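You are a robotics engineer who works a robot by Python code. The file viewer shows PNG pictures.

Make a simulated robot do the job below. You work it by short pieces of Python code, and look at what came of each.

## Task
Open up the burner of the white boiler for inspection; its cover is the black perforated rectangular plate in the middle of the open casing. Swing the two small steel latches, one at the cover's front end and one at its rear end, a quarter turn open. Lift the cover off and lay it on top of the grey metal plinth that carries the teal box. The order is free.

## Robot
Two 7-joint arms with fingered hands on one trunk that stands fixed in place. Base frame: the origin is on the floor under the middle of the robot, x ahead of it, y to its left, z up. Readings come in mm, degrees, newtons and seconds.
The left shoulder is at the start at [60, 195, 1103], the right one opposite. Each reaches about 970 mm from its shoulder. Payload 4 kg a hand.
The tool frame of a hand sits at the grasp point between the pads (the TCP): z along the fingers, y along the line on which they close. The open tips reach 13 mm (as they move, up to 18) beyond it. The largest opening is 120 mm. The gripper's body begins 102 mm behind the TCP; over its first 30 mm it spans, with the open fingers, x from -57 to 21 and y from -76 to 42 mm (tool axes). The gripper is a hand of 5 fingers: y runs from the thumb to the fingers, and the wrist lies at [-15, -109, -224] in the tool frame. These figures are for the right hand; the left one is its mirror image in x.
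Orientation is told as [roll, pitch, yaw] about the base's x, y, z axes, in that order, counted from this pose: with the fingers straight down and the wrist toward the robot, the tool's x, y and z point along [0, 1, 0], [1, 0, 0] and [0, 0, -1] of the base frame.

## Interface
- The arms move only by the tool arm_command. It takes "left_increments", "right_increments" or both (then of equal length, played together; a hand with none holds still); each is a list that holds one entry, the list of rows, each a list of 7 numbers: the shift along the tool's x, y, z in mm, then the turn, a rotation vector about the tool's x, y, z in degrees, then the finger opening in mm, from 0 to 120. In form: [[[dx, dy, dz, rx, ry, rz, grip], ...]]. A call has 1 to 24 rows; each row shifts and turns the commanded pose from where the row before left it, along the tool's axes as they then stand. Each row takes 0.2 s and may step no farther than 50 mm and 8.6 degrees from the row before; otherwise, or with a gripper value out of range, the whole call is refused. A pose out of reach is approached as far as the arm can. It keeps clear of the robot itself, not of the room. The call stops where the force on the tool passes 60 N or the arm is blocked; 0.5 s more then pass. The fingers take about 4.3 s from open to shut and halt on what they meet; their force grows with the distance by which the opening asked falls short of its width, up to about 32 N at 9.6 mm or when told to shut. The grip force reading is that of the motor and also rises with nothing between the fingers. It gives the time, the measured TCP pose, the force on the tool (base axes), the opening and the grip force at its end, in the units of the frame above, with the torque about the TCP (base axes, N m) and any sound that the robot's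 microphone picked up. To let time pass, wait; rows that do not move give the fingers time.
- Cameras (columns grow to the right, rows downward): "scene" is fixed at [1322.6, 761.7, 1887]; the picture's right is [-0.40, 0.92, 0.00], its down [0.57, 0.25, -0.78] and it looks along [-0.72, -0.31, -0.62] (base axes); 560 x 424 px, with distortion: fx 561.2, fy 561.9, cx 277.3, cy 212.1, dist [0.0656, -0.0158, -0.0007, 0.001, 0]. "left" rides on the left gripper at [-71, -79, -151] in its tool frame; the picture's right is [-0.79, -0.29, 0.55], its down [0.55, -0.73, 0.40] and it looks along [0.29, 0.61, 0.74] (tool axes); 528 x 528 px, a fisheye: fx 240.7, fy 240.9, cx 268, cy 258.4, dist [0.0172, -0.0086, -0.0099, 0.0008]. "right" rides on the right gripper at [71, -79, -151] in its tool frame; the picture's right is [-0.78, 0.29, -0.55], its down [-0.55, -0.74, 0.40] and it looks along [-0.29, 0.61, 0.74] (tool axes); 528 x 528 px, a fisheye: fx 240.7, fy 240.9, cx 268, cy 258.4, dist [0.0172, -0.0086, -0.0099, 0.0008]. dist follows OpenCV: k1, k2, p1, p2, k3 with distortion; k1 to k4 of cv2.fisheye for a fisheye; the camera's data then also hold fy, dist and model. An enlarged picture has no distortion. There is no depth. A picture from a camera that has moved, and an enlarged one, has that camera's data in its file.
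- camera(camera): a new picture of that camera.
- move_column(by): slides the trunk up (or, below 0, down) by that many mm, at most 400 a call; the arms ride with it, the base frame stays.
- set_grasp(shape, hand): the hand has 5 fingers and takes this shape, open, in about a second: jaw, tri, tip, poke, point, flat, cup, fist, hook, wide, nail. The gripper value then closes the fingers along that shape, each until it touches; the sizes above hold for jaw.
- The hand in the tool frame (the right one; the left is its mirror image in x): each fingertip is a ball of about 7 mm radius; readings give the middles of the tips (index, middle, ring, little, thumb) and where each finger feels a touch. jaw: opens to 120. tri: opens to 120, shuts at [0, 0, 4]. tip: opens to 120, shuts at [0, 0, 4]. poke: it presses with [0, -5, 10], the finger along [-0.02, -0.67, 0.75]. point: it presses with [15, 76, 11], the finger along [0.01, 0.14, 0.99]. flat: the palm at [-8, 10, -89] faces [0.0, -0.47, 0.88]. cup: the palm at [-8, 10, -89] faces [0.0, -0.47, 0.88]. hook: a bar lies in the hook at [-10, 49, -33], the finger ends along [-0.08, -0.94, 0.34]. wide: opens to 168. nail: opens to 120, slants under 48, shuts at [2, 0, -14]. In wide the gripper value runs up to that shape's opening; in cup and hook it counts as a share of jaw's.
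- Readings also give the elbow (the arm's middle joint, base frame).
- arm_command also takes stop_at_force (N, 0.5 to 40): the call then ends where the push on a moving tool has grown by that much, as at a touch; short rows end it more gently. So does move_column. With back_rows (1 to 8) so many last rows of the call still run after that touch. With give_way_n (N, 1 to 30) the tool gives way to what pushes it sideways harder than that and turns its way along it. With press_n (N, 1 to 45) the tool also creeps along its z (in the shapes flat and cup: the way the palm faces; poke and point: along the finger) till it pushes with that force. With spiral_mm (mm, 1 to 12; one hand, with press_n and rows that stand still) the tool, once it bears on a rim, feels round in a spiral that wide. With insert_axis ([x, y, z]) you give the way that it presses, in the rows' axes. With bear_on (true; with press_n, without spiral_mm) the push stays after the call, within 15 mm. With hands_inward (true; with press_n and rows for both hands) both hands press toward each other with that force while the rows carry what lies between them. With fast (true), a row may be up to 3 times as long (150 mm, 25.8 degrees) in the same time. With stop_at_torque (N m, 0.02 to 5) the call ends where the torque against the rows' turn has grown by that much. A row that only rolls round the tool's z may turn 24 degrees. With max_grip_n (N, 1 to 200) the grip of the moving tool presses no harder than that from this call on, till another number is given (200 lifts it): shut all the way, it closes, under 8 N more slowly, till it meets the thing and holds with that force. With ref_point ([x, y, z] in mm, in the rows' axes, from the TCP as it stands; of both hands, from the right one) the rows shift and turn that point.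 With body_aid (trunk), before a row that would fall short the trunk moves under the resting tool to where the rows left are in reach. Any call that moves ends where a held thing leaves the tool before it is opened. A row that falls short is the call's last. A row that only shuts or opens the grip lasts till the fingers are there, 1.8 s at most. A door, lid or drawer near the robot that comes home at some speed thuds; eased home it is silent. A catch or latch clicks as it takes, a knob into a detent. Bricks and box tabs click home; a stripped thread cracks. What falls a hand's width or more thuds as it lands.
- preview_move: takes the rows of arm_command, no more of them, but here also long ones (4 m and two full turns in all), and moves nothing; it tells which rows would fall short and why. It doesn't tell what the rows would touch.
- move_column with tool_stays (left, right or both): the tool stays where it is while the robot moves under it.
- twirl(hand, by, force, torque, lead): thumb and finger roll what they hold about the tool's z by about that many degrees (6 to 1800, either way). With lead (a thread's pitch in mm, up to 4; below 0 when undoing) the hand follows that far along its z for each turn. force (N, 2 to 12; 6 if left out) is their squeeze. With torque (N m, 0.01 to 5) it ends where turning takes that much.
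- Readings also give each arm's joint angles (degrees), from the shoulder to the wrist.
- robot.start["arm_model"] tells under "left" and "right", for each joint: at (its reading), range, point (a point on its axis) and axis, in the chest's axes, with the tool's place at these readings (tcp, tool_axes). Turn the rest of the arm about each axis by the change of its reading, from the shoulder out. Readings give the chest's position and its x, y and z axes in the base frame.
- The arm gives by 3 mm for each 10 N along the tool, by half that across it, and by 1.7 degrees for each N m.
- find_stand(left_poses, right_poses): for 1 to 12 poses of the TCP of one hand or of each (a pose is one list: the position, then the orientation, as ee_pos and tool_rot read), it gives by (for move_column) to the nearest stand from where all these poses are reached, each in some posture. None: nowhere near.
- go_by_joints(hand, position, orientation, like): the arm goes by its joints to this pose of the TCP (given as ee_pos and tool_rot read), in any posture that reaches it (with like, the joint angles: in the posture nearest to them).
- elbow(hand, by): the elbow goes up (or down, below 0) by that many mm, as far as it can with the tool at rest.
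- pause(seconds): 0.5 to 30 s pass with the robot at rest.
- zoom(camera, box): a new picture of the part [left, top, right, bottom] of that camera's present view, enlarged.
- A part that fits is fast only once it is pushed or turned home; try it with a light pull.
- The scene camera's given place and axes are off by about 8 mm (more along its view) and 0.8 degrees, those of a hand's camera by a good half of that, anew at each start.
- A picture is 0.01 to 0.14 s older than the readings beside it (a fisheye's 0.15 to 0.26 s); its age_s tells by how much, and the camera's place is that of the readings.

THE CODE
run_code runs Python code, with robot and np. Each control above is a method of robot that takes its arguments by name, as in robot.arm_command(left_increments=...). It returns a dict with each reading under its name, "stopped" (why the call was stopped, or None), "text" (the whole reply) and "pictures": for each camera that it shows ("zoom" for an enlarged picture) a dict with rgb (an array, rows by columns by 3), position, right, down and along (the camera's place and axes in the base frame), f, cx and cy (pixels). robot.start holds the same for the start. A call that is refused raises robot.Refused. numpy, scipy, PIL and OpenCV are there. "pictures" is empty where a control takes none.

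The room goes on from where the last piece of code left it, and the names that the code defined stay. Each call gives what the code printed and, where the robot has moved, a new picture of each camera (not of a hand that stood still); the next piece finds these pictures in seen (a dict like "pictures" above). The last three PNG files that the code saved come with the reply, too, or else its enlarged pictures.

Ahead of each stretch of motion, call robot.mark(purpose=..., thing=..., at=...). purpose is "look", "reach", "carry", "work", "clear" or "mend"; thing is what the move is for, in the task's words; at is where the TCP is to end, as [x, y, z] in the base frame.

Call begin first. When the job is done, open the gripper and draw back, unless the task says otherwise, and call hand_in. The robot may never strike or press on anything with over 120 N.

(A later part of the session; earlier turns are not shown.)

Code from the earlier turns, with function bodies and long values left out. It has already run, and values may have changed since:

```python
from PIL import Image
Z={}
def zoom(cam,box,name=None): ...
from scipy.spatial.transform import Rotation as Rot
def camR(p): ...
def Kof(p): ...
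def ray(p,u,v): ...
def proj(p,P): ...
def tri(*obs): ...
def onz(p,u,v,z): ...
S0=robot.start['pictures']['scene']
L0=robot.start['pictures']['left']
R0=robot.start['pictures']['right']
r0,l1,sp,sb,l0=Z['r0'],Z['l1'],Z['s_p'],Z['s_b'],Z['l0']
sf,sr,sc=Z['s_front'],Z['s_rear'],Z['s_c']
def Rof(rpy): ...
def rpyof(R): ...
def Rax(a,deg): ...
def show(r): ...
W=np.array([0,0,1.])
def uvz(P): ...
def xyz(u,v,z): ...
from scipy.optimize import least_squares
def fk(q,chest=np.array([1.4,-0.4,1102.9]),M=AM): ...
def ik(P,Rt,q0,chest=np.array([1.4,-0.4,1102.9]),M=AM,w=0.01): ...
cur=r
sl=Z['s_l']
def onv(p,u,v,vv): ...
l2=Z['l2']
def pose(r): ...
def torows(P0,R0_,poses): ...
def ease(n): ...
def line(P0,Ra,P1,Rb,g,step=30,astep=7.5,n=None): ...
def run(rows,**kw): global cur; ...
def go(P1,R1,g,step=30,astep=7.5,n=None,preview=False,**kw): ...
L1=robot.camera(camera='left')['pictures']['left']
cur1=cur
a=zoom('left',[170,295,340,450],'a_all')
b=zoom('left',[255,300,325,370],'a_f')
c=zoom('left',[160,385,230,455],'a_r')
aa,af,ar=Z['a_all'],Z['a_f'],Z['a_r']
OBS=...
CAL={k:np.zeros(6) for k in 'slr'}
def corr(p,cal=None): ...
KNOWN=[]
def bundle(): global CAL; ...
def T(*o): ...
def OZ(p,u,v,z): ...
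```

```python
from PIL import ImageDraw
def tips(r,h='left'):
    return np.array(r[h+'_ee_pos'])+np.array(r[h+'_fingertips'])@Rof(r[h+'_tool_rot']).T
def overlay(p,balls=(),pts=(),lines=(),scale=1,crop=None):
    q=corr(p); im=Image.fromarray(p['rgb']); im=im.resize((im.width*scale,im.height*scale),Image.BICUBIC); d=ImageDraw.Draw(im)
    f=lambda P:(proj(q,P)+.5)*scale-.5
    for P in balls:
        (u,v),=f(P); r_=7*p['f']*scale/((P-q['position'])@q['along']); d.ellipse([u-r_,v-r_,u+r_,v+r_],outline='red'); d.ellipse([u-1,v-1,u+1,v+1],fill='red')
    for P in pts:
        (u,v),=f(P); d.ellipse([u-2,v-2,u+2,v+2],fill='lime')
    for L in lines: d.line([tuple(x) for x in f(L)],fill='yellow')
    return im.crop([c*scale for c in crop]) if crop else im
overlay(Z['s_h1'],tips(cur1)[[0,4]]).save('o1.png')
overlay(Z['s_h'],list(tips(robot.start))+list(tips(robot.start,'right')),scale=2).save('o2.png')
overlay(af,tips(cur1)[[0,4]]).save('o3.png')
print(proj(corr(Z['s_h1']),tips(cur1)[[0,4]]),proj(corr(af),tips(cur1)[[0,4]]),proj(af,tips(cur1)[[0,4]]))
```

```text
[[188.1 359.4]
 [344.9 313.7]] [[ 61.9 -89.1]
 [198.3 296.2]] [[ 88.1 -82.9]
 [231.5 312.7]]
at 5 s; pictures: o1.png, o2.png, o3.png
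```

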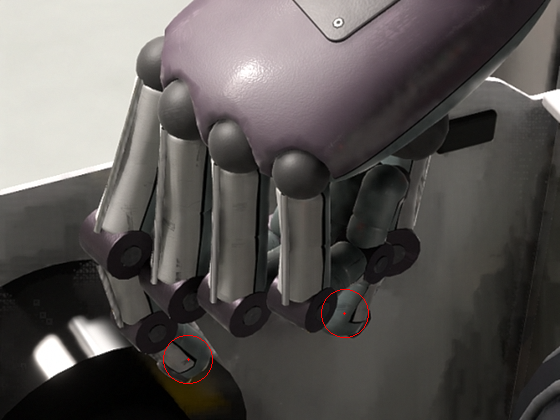

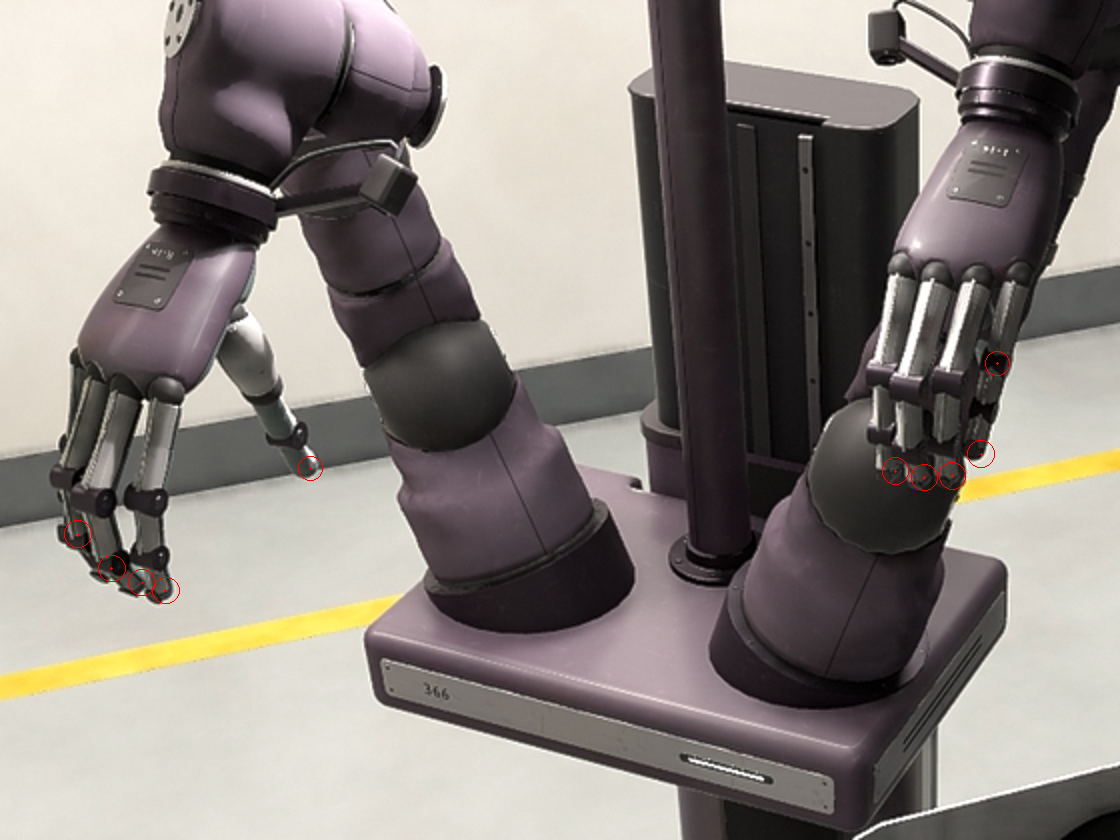

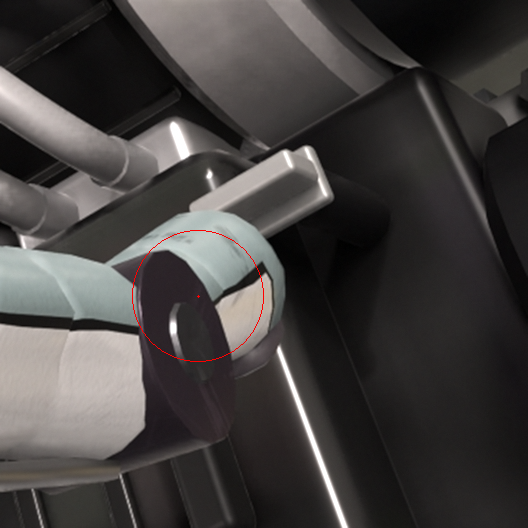

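```python
t1=tips(cur1); tr=tips(robot.start,'right')
KNOWN+= [(Z['s_h1'],185,358,t1[0],1.0),(Z['s_h1'],346,314,t1[4],1.0),(af,217,279,t1[4],0.8),(Z['s_h'],150.5,231,tr[4],1.5)]
bundle()
for n,o in OBS.items(): print(n,*T(*o))
zf=T(*OBS['finF_out'])[0][2]; zb=T(*OBS['bladeF_c'])[0][2]
print('front fin',OZ(sf,110,155,zf),OZ(sf,149,209,zf),OZ(af,293,157,zf),OZ(af,195,209,zf))
print('front blade',[OZ(sf,*x,zb) for x in [(88,192),(140,268),(180,257)]],[OZ(af,*x,zb) for x in [(312,146),(333,195)]])
print('rear fin',[OZ(ar,*x,zf+1) for x in [(306,231),(263,249)]])
print('rear blade',[OZ(ar,*x,zb+1) for x in [(349,194),(353,232),(291,260),(289,223)]])
print('post base',[OZ(af,365,222,z) for z in (1010,1020,1030,1040)])
print('knob',T((sf,360,227),(aa,341,201)),T((sf,350,214),(aa,353,197)))
for z in (1062,1065): print([OZ(sf,*x,z) for x in [(258,238),(270,255),(362,229),(350,213)]])
print('cover',[OZ(sf,*x,1054) for x in [(80,277),(452,168)]],[OZ(sr,*x,1054) for x in [(58,358)]],[OZ(aa,*x,1054) for x in [(428,272),(138,400),(122,200)]])
zoom('left',[230,365,330,435],'a_k')['cam']='l'
zoom('scene',[345,255,440,340],'s_cov')['cam']='s'
def bright(p,g=0.55,s=2):
    im=Image.fromarray((255*(p['rgb']/255.)**g).astype(np.uint8)); return im.resize((im.width*s,im.height*s),Image.BICUBIC)
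bright(aa).save('o1.png');bright(Z['a_k']).save('o2.png');bright(Z['s_cov']).save('o3.png')
```

```text
8.229410893015825 {'s': [-1.65, -1.95, 20.35, 0.34, 0.25, -0.07], 'l': [1.39, 2.32, -2.03, 0.12, 0.14, 0.07], 'r': [-0.23, -2.19, 0.13, 0.2, -0.01, 0.19]}
holeA [ 645.9 -308.7  899. ] [0.7 0.6 0.9]
holeB [ 683.6 -302.   899.5] [1.  1.  0.4]
holeC [ 692.1 -265.   899.3] [0.2 0.2]
holeD [ 785.8 -286.   900.1] [0.8 0.7 0.2]
holeE [ 951.5 -283.4  903.8] [0.7 0.7]
holeF [ 956.9 -453.8  901.1] [0.4 0.4]
clip [ 768.7 -242.5  943.5] [1.1 1.2 0.3]
green [1079.4 -466.8  934.7] [0.5 0.5]
slotR [ 549.9  -49.1 1068.5] [0.6 0.6]
screwR [ 659.5  -82.1 1083. ] [0.9 0.8 0.6]
slotL [ 547.   263.5 1070.3] [0.8 0.8]
screwL [ 656.   295.8 1083.6] [0.7 0.7]
screwL2 [ 835.2  294.3 1083.3] [1. 1.]
barscrew [ 726.4  214.5 1052.2] [1.3 0.6 0.9]
barscrew2 [ 816.   206.4 1053.3] [0.1 0.1]
bluescrew [ 544.8 -117.8  814.9] [0.6 0.6]
finF_out [ 714.3   82.3 1069.8] [0. 0.]
bladeF_c [ 714.1   78.  1059.6] [0.3 0.3]
rib1L [ 767.1  154.1 1059. ] [0.1 0.1]
rib7L [ 869.   154.6 1060. ] [0.3 0.3]
rib6L [ 852.1  154.4 1060.1] [0.2 0.2]
rib5L [ 835.1  154.2 1059.8] [0.2 0.2]
rib7R [ 869.5   76.  1059.9] [0.1 0.1]
finR_in [ 897.3  151.6 1071.4] [0.3 0.3]
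bladeR_c [ 889.8  146.7 1061. ] [0.1 0.1]
front fin [ 714.2   82.2 1069.8] [ 732.9   82.3 1069.8] [ 714.3   82.3 1069.8] [ 733.5   81.8 1069.8]
front blade [array([ 713.9,   77.8, 1059.6]), array([ 739.9,   77.4, 1059.6]), array([ 740. ,   87.3, 1059.6])] [array([ 714.2,   78.1, 1059.6]), array([ 714.1,   87. , 1059.6])]
rear fin [array([ 897.8,  151.9, 1070.8]), array([ 916.5,  151.6, 1070.8])]
rear blade [array([ 890.3,  146.6, 1060.6]), array([ 889.9,  155.8, 1060.6]), array([ 916.9,  156. , 1060.6]), array([ 917. ,  147. , 1060.6])]
post base [array([ 727.7,   76.1, 1010. ]), array([ 724.3,   79.6, 1020. ]), array([ 720.9,   83. , 1030. ]), array([ 717.5,   86.5, 1040. ])]
knob (array([ 752.5,  125. , 1067. ]), array([0.2, 0.2])) (array([ 747. ,  125.5, 1065.8]), array([0., 0.]))
[array([ 743.,  105., 1062.]), array([ 748.7,  104.9, 1062. ]), array([ 748.8,  128. , 1062. ]), array([ 743.3,  128.1, 1062. ])]
[array([ 745.6,  103.2, 1065. ]), array([ 751.3,  103.1, 1065. ]), array([ 751.4,  126.1, 1065. ]), array([ 745.9,  126.2, 1065. ])]
cover [array([ 732.7,   66.8, 1054. ]), array([ 731.6,  162.1, 1054. ])] [array([ 898.9,   69.7, 1054. ])] [array([ 731.2,  160.2, 1054. ]), array([ 898.5,  161.8, 1054. ]), array([ 899. ,   68.5, 1054. ])]
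at 5 s; pictures: o1.png, o2.png, o3.png
```

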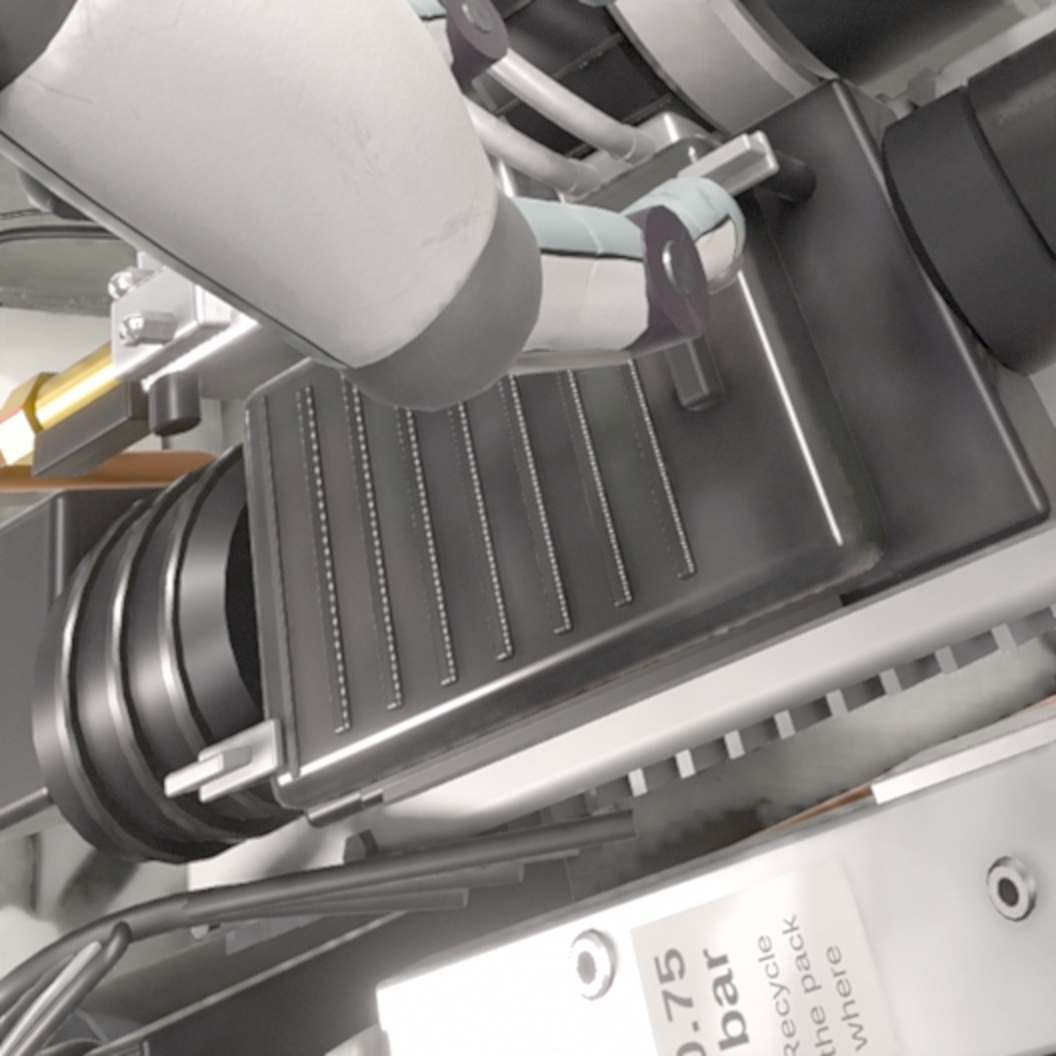

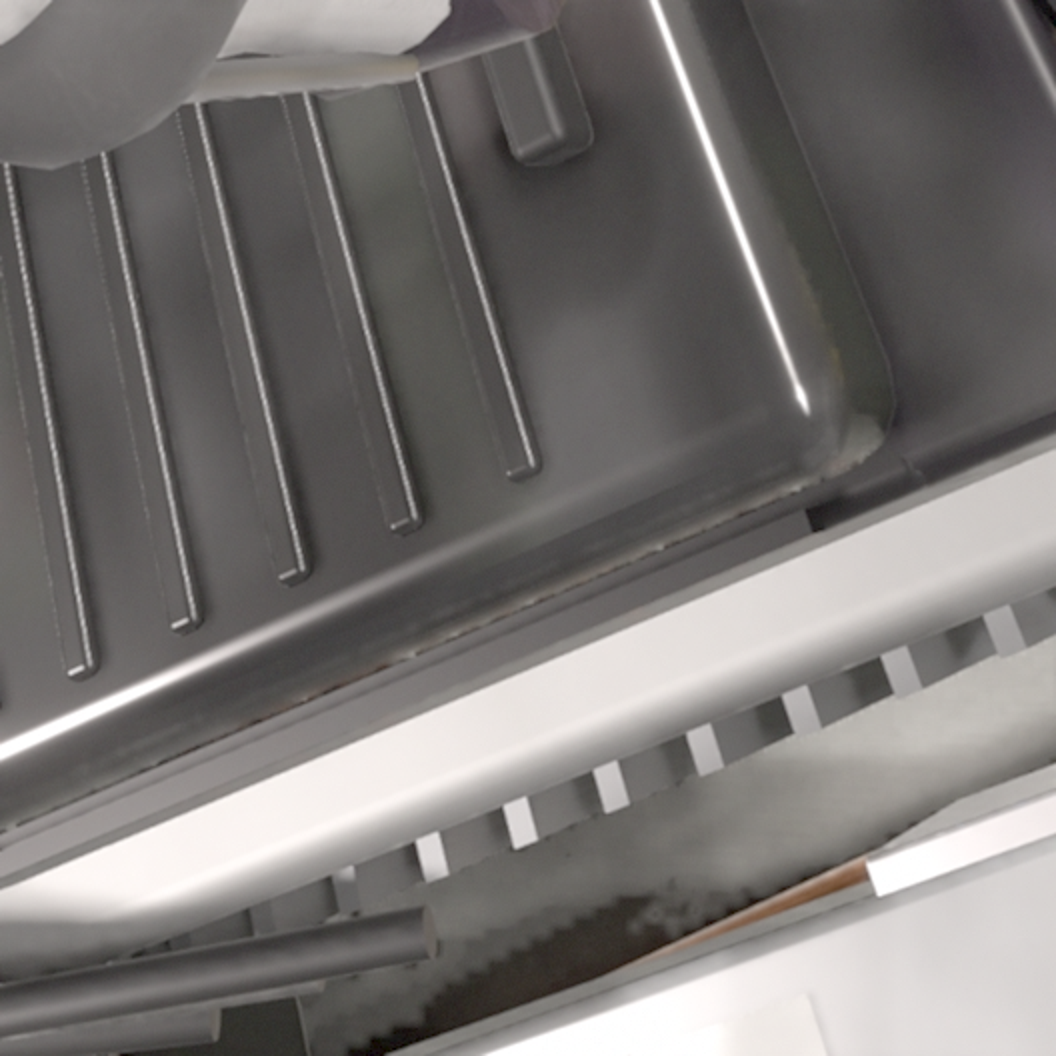

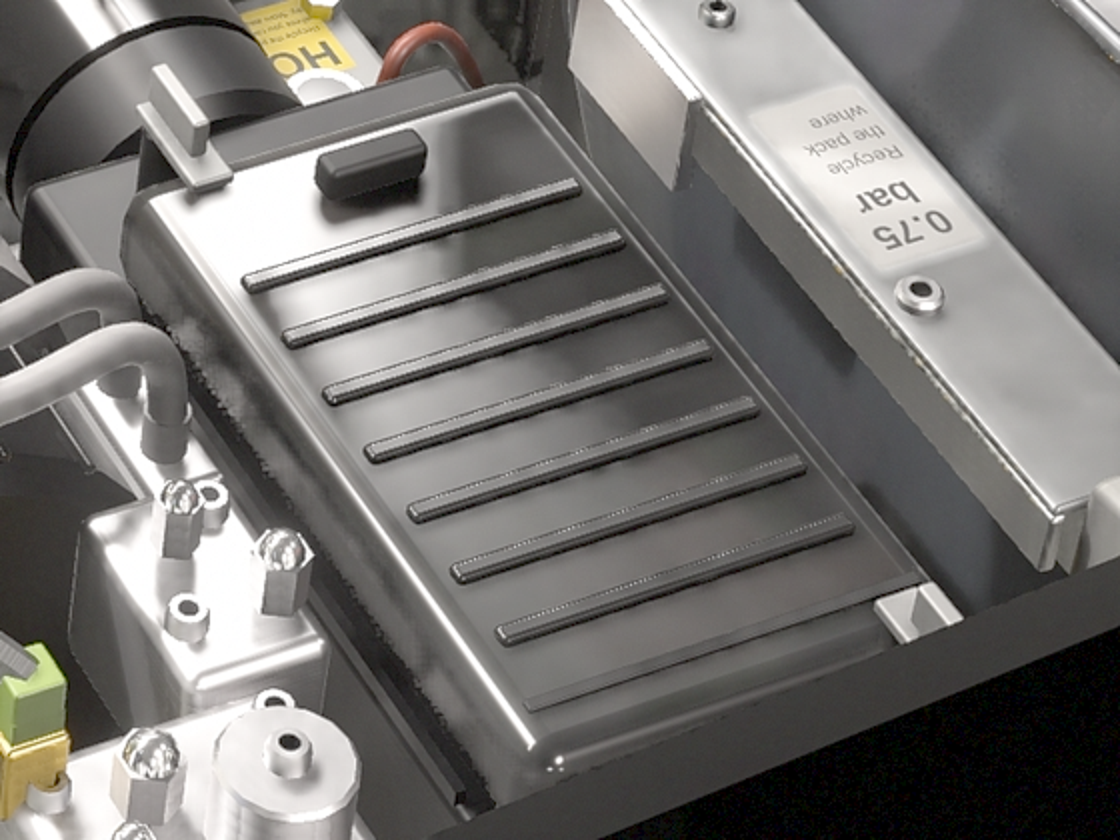

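```python
PF=xyz(722,82.3,1071.5)
robot.mark(purpose='reach',thing='front latch',at=PF.tolist())
go(xyz(722,82.3,1090),Rof([0,0,-45.5]),18,step=20)
zoom('left',[235,280,325,370],'b_f')['cam']='l'
zoom('scene',[330,225,400,285],'b_s')['cam']='s'
print(uvz(tips(cur)))
```

```text
t 6.2 stopped None
  left_ee_pos [456.7, 565.5, 1089.3]
  left_tool_rot [0.0, -0.1, -45.6]
  left_wrist_force [1.1, -0.4, 1.0]
  left_wrist_torque [0.03, -0.01, -0.03]
  left_grip_width 17.4
  left_finger_force 0.1
  left_shape tip
  left_fingertips [[-0.6, 16.5, 4.9], [8.6, -8.0, -55.5], [24.4, -10.4, -65.3], [36.1, -9.7, -72.6], [0.3, -16.8, 4.8]]
  left_joint angles [9.7, 21.3, -44.6, 69.9, 39.2, 84.6, -101.5]
  left_elbow [207.6, 352.4, 1384.2]
  chest position [1.5, 1.6, 1102.7]
  uvz [ 722.1   83.2 1089.3]
   ["left joints allow a turn about the tool's z of: [50.0, -50.0]"]
[[ 721.5   66.7 1084.4]
 [ 730.7   91.3 1144.8]
 [ 746.5   93.7 1154.6]
 [ 758.2   93.  1161.9]
 [ 722.4  100.  1084.5]]
at 6 s; pictures: scene, left, 038_zoom.png, 039_zoom.png
```

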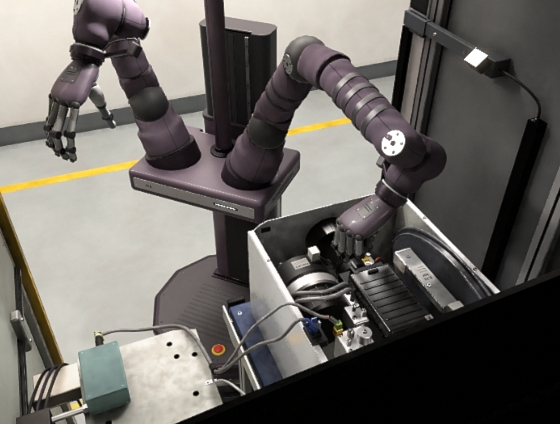

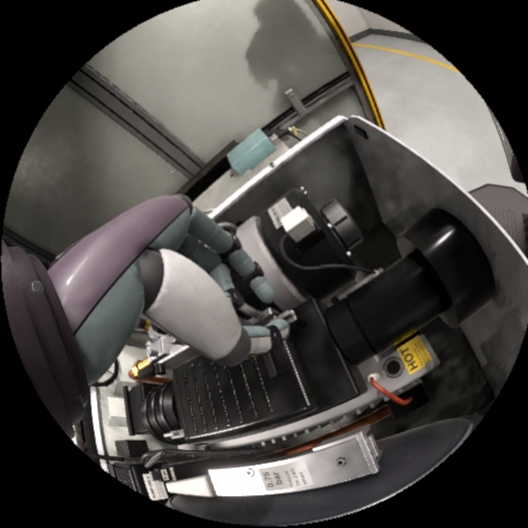

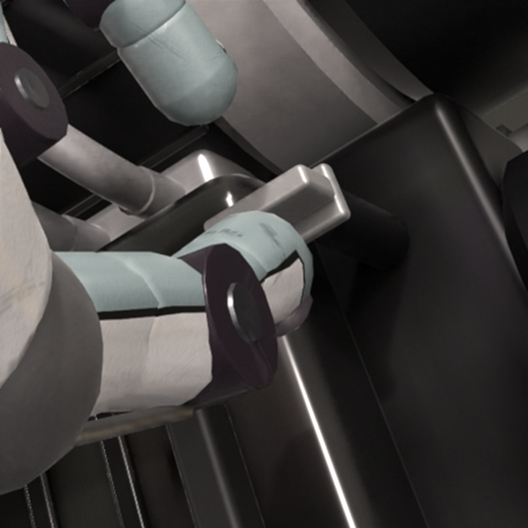

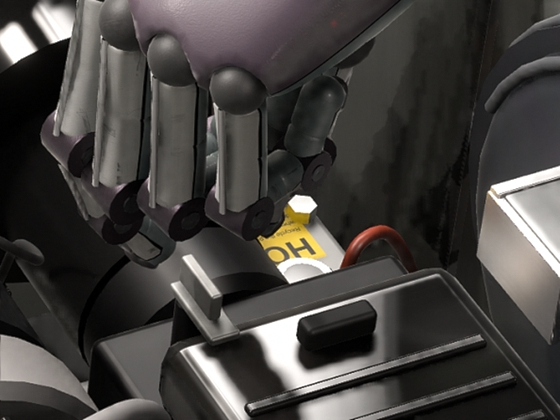

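```python
bf,bs=Z['b_f'],Z['b_s']; t2=tips(cur)
OBS['finF_out'].append((bf,305,173)); OBS['bladeF_c'].append((bf,326,163))
KNOWN+=[(bs,147,245,t2[0],0.8),(bf,197,82,t2[0],0.8),(bf,261,264,t2[4],0.8)]
bundle()
for n in ('finF_out','bladeF_c','finR_in','rib1L','rib7R','holeD'): print(n,*T(*OBS[n]))
circ=lambda u,v,z,r:[xyz(u+r*np.cos(a),v+r*np.sin(a),z) for a in np.linspace(0,2*np.pi,30)]
Ls=[circ(720.5,82.3,1031,5),circ(720.5,82.3,1057,5),[xyz(714,82.3,1070),xyz(733,82.3,1070)]]
b2=dict(bf); b2['rgb']=np.array(bright(bf,s=1)); overlay(b2,t2[[0,4]],lines=Ls,scale=2).save('o1.png')
b2=dict(bs); b2['rgb']=np.array(bright(bs,s=1)); overlay(b2,t2[[0,4]],lines=Ls,scale=2).save('o2.png')
def arc(P0,Ra,C,deg,g,n):
    return [(C+Rax(W,deg*s)@(P0-C),Rax(W,deg*s)@Ra,g) for s in np.arange(1,n+1)/n]
P0,Ra=pose(cur); R1=Rof([0,0,-45.5])
ps=[(PF,R1,18)]+arc(PF,R1,xyz(720.5,82.3,1071.5),90,0,12)
print(robot.preview_move(left_increments=[torows(P0,Ra,ps)])['text'])
q=cur['left_joint angles']
for P,R,g in ps:
    q,e=ik(P,R,q); print(q,round(e,1),uvz(fk(q)[2][3]))
```

```text
14.225877600240777 {'s': [-2.66, -2.0, 17.34, 0.32, 0.33, -0.12], 'l': [0.97, 2.33, -3.47, 0.07, 0.13, 0.11], 'r': [-0.24, -2.12, -0.02, 0.2, -0.02, 0.2]}
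finF_out [ 715.3   83.  1069.9] [0.  0.5 0.5]
bladeF_c [ 715.2   78.6 1059.8] [0.2 0.3 0.5]
finR_in [ 898.8  152.4 1071.7] [0.3 0.3]
rib1L [ 768.1  155.  1059. ] [0.2 0.2]
rib7R [ 870.9   76.5 1060.1] [0.1 0.1]
holeD [ 786.7 -285.9  899. ] [0.8 0.7 0.2]
every row is in reach
left fingertips at the last pose, as now bent (base frame): [[466.0, 576.0, 1067.0], [443.0, 564.0, 1128.0], [431.0, 575.0, 1137.0], [422.0, 584.0, 1145.0], [442.0, 553.0, 1068.0]]
[  11.    22.9  -44.2   70.8   40.3   83.1 -103.3] 0.0 [ 401.3  102.3 1379.1]
[  8.   20.5 -46.3  74.7  40.2  77.4 -98.1] 0.0 [ 388.9  105.8 1388.5]
[  4.5  18.1 -48.6  78.5  39.5  71.3 -92.5] 0.0 [ 376.   109.7 1397.5]
[  0.4  15.7 -51.   82.4  38.1  64.9 -86.3] 0.0 [ 362.6  114.3 1405.7]
[ -4.3  13.3 -53.7  86.2  35.7  58.2 -79.3] 0.0 [ 349.2  119.9 1413.1]
[-10.1  10.8 -56.9  90.   32.1  51.3 -71.1] 0.0 [ 335.9  126.5 1419.5]
[-17.3   8.4 -61.2  94.   26.7  44.4 -61.2] 0.0 [ 323.1  134.  1424.7]
[-28.9   7.  -70.3  97.7  20.9  38.1 -50.1] 0.0 [ 312.   137.3 1429.1]
[-40.5  11.  -83.8  99.6  23.4  34.8 -44.6] 0.0 [ 305.8  113.  1433.7]
[-44.4  15.9 -89.9 101.   26.5  32.4 -39.3] 0.0 [ 301.2   84.1 1435.7]
[-45.5  21.2 -93.2 102.   29.3  30.8 -33.3] 0.0 [ 297.9   53.5 1434.4]
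[-45.4  26.7 -95.3 102.7  31.8  30.  -26.8] 0.0 [ 296.    21.4 1429.5]
[-44.6  32.5 -97.  103.   34.   30.1 -19.8] 0.0 [ 295.4  -11.5 1420.4]
at 6 s; pictures: scene, o1.png, o2.png
```

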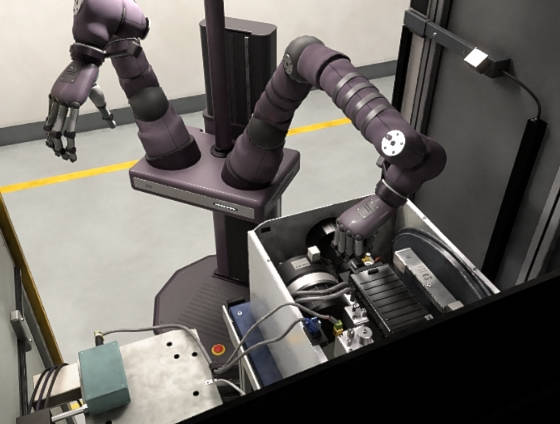

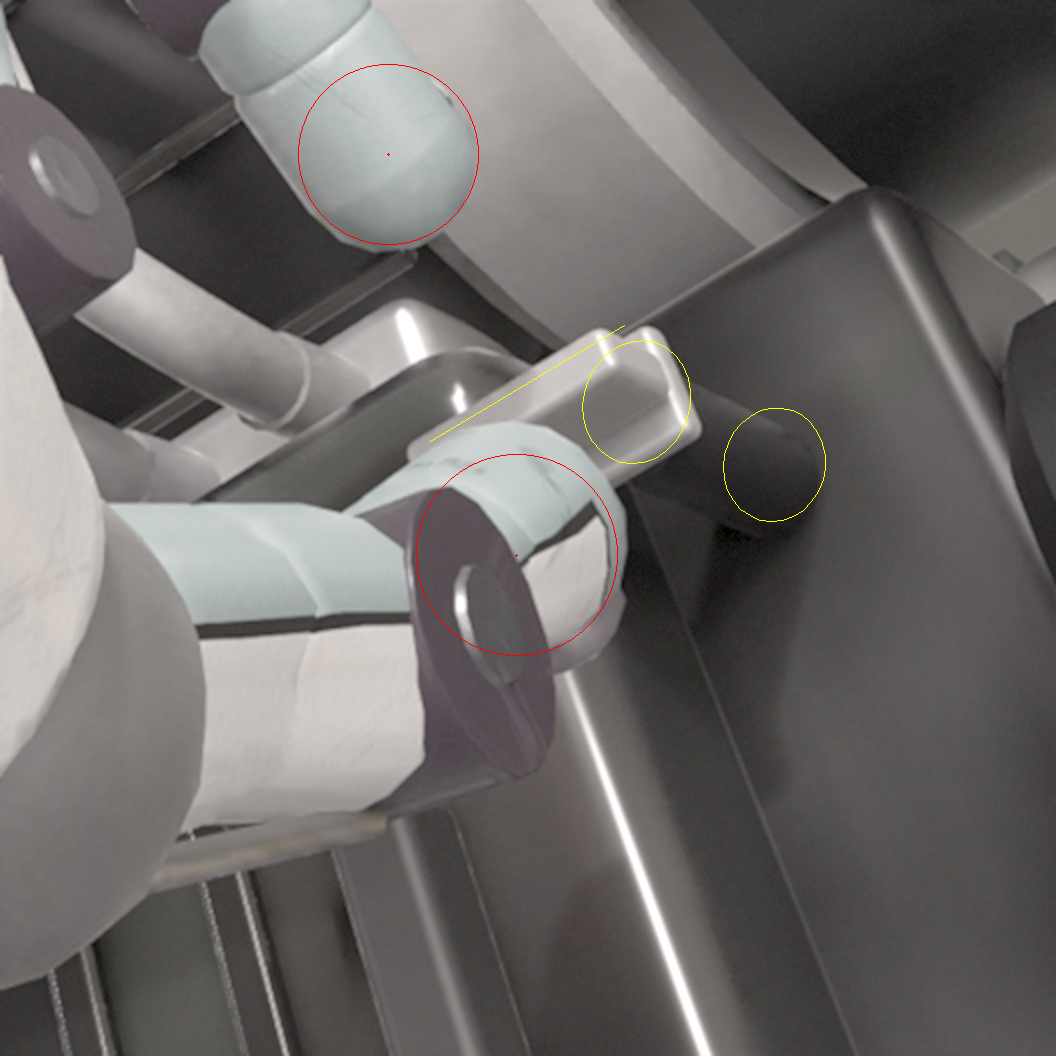

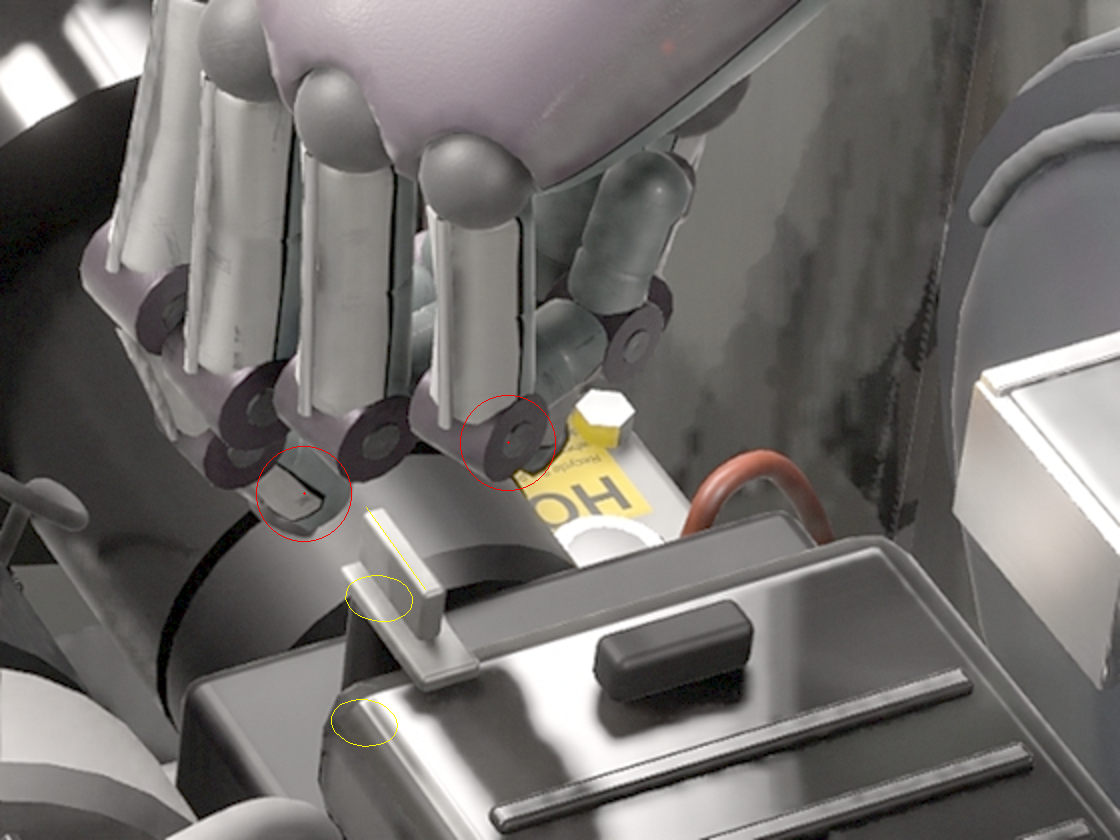

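```python
PF=xyz(722.5,83,1071.5); CF=xyz(721.3,83,1071.5)
robot.mark(purpose='reach',thing='front latch',at=PF.tolist())
go(PF,R1,14,n=4,stop_at_force=6)
if not cur['stopped']:
    run([[0,0,0,0,0,0,0]]*3,max_grip_n=16)
zoom('left',[235,280,325,370],'c_f')['cam']='l'
print(uvz(tips(cur)))
```

```text
t 7.6 stopped None
  left_ee_pos [457.1, 566.2, 1073.4]
  left_tool_rot [0.1, 0.4, -45.6]
  left_wrist_force [-0.5, 0.4, 0.3]
  left_wrist_torque [-0.01, -0.03, -0.07]
  left_grip_width 14.1
  left_finger_force 0.0
  left_shape tip
  left_fingertips [[0.1, 13.4, 4.5], [8.6, -8.0, -55.5], [24.4, -10.4, -65.3], [37.3, -11.5, -73.0], [0.5, -14.9, 4.6]]
  left_joint angles [10.2, 22.1, -44.3, 71.4, 39.4, 82.7, -103.0]
  left_elbow [208.3, 351.5, 1383.0]
  chest position [1.4, 1.5, 1102.7]
  uvz [ 722.9   83.5 1073.4]
   ["left joints allow a turn about the tool's z of: [60.0, -50.0]"]
t 9.6 stopped None
  left_ee_pos [449.4, 561.7, 1071.7]
  left_tool_rot [-0.6, 0.5, -45.7]
  left_wrist_force [-18.2, -9.4, 1.8]
  left_mean force [-4.64, -1.96, 0.36]
  left_wrist_torque [-0.05, 0.09, -0.01]
  left_grip_width 0.1
  left_finger_force 16.4
  left_shape tip
  left_fingertips [[-2.6, -3.0, 1.1], [7.9, -6.2, -68.1], [24.5, -7.3, -78.0], [38.5, -8.1, -82.5], [7.4, -2.4, 1.4]]
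  left_touch [[0.8, 1.6, 3.5], None, None, None, None]
  left_joint angles [10.1, 21.8, -44.5, 72.1, 39.0, 83.1, -102.9]
  left_elbow [206.4, 352.1, 1383.0]
  chest position [-0.0, 1.2, 1102.5]
  uvz [ 714.2   85.6 1071.7]
   ["left joints allow a turn about the tool's z of: [60.0, -50.0]"]
[[ 711.6   88.7 1070.7]
 [ 722.9   91.2 1139.8]
 [ 739.6   92.2 1149.5]
 [ 753.6   92.9 1153.9]
 [ 721.6   88.  1070.2]]
at 10 s; pictures: scene, left, 045_zoom.png
```

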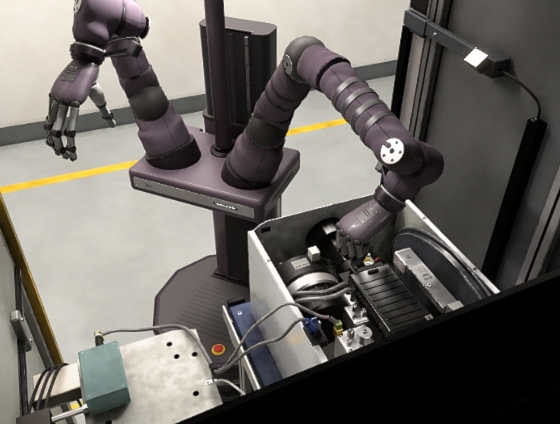

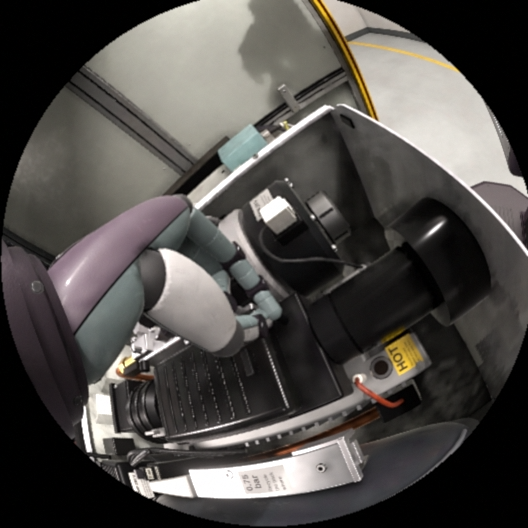

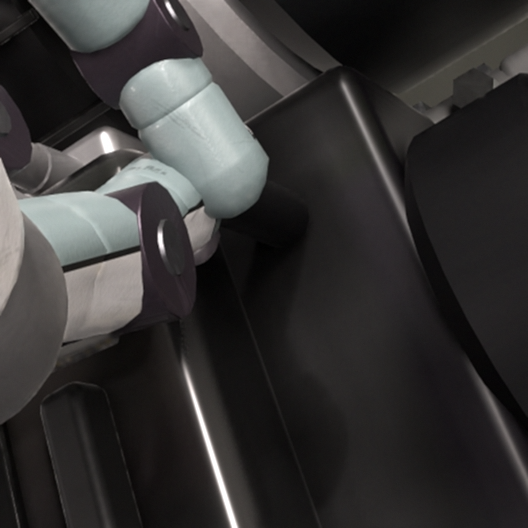

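```python
zoom('scene',[330,235,390,285],'c_s')['cam']='s'
zoom('left',[240,295,295,350],'c_f2')['cam']='l'
t3=tips(cur)
Ls=[circ(721.3,83,1031,5),circ(721.3,83,1057,5),[xyz(715,83,1070),xyz(734,83,1070)]]
for n,f in (('c_s','o1.png'),('c_f2','o2.png')):
    b2=dict(Z[n]); b2['rgb']=np.array(bright(b2,s=1)); overlay(b2,t3[[0,4]],lines=Ls,scale=2).save(f)
```

```text
at 10 s; pictures: o1.png, o2.png
```

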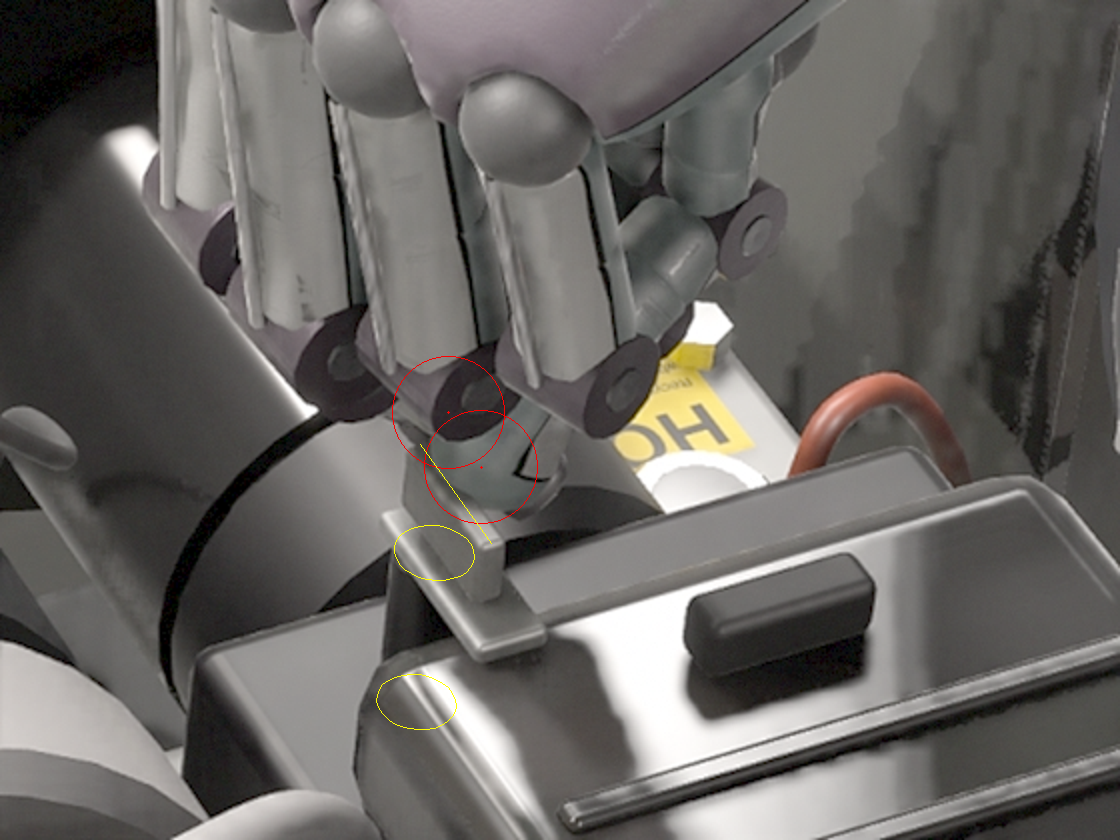

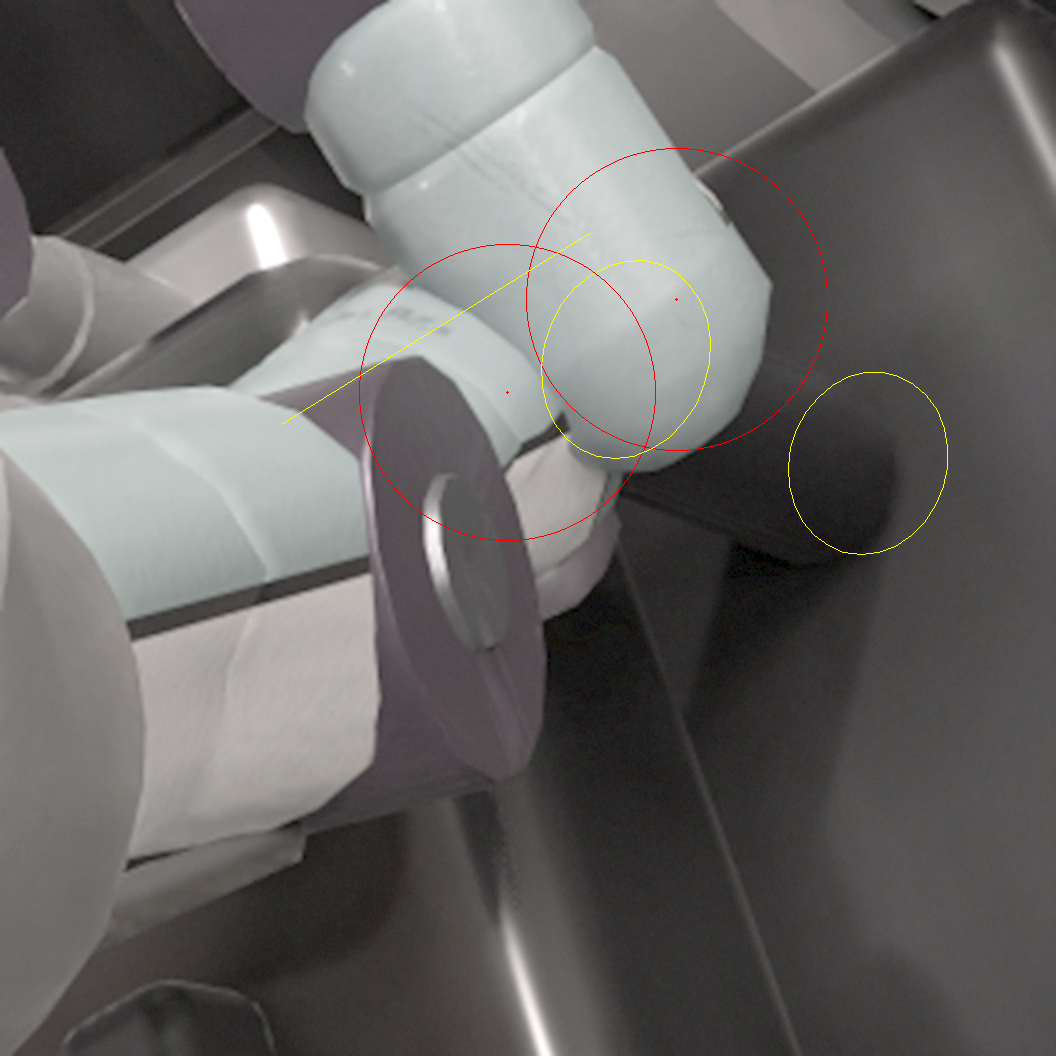

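```python
PF=xyz(724.8,83,1069.8)
robot.mark(purpose='mend',thing='front latch',at=PF.tolist())
run([[-4,0,0,0,0,0,16],[-2,0,0,0,0,0,16],[0,0,0,0,0,0,16]])
print(uvz(tips(cur))[[0,4]])
def look(tag,box_l=[240,285,305,350],box_s=[330,235,390,285],lines=()):
    zoom('scene',box_s,tag+'_s')['cam']='s'; zoom('left',box_l,tag+'_l')['cam']='l'
    for n,f in ((tag+'_s','o1.png'),(tag+'_l','o2.png')):
        b2=dict(Z[n]); b2['rgb']=np.array(bright(b2,g=0.7,s=1)); overlay(b2,tips(cur)[[0,4]],lines=lines,scale=1).save(f)
look('d',lines=Ls)
```

```text
t 10.8 stopped None
  left_ee_pos [453.6, 562.0, 1071.2]
  left_tool_rot [0.0, 0.4, -45.7]
  left_wrist_force [0.7, -0.1, -0.5]
  left_wrist_torque [0.0, 0.01, 0.0]
  left_grip_width 18.6
  left_finger_force 0.1
  left_shape tip
  left_fingertips [[1.1, 26.3, 6.2], [9.3, -7.8, -56.4], [23.9, -10.1, -66.6], [36.7, -10.9, -72.8], [-0.3, -16.4, 3.6]]
  left_joint angles [9.5, 21.2, -44.5, 73.0, 38.8, 82.0, -103.2]
  left_elbow [204.5, 351.0, 1382.1]
  chest position [2.1, 2.4, 1101.6]
  uvz [ 717.4   82.9 1071.2]
   ["left joints allow a turn about the tool's z of: [60.0, -50.0]"]
[[ 718.4   56.7 1064.8]
 [ 717.2   99.3 1067.7]]
at 11 s; pictures: scene, right, left, o1.png, o2.png
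```

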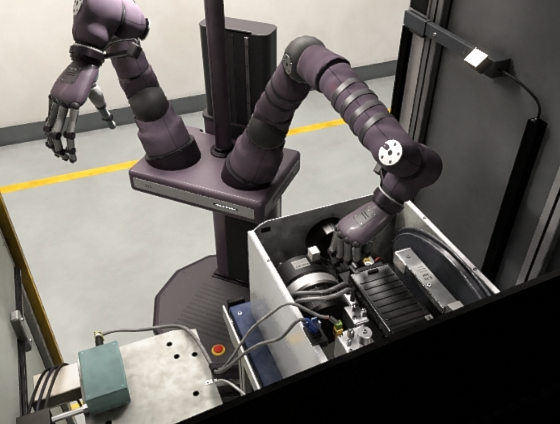

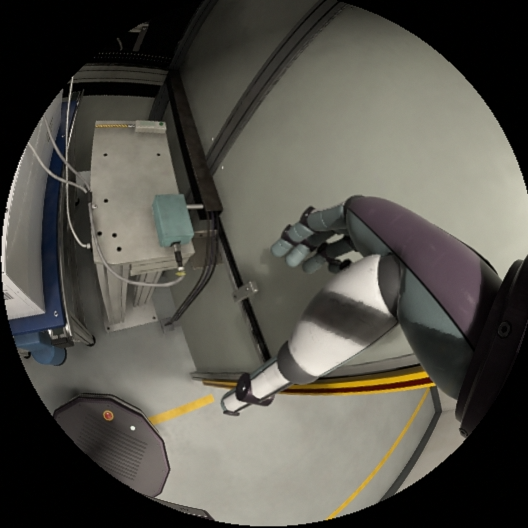

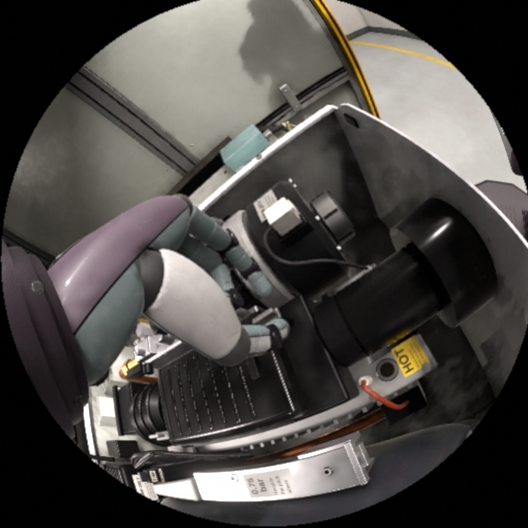

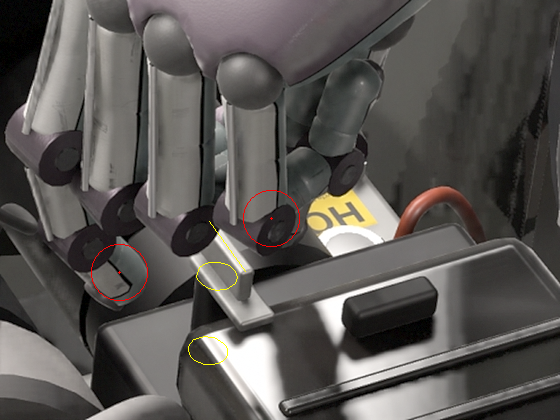

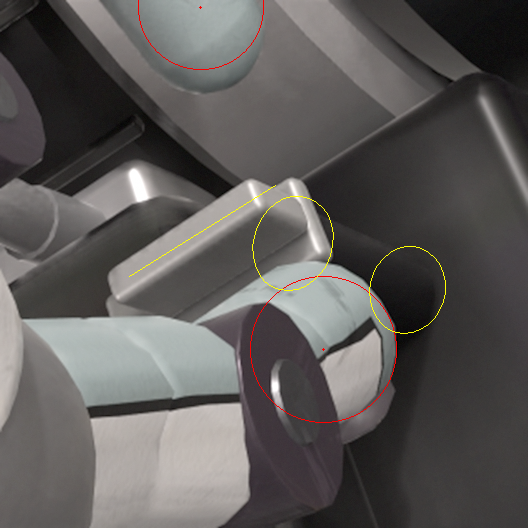

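```python
zoom('scene',[340,245,400,290],'e_s')['cam']='s'
zoom('left',[240,285,305,350],'e_l')['cam']='l'
A=Image.fromarray(sf['rgb']).crop((60,130,220,300)).resize((640,680),Image.BICUBIC);Bq=Image.fromarray(Z['e_s']['rgb']).crop((60,130,220,300)).resize((640,680),Image.BICUBIC)
im=Image.new('RGB',(1280,680));im.paste(A,(0,0));im.paste(Bq,(640,0));im.save('o1.png')
bright(Z['e_l'],0.8,2).save('o2.png')
print(OZ(Z['c_s'],241,326,1060),OZ(Z['c_s'],272,315,1060),'before',OZ(sf,140,268,1060),OZ(sf,180,257,1060))
print(T((Z['d_l'],257,188),(sf,110,155)),T((Z['d_l'],113,281),(sf,149,209)),T((Z['d_l'],298,179),(sf,88,192)))
```

```text
[ 741.9   78.7 1060. ] [ 741.2   87.6 1060. ] before [ 741.3   78.  1060. ] [ 741.4   87.9 1060. ]
(array([ 716.4,   82.5, 1070.9]), array([0.2, 0.2])) (array([ 735.3,   82.7, 1070.9]), array([0.4, 0.4])) (array([ 716.2,   78.4, 1060.6]), array([0.5, 0.5]))
at 11 s; pictures: o1.png, o2.png
```

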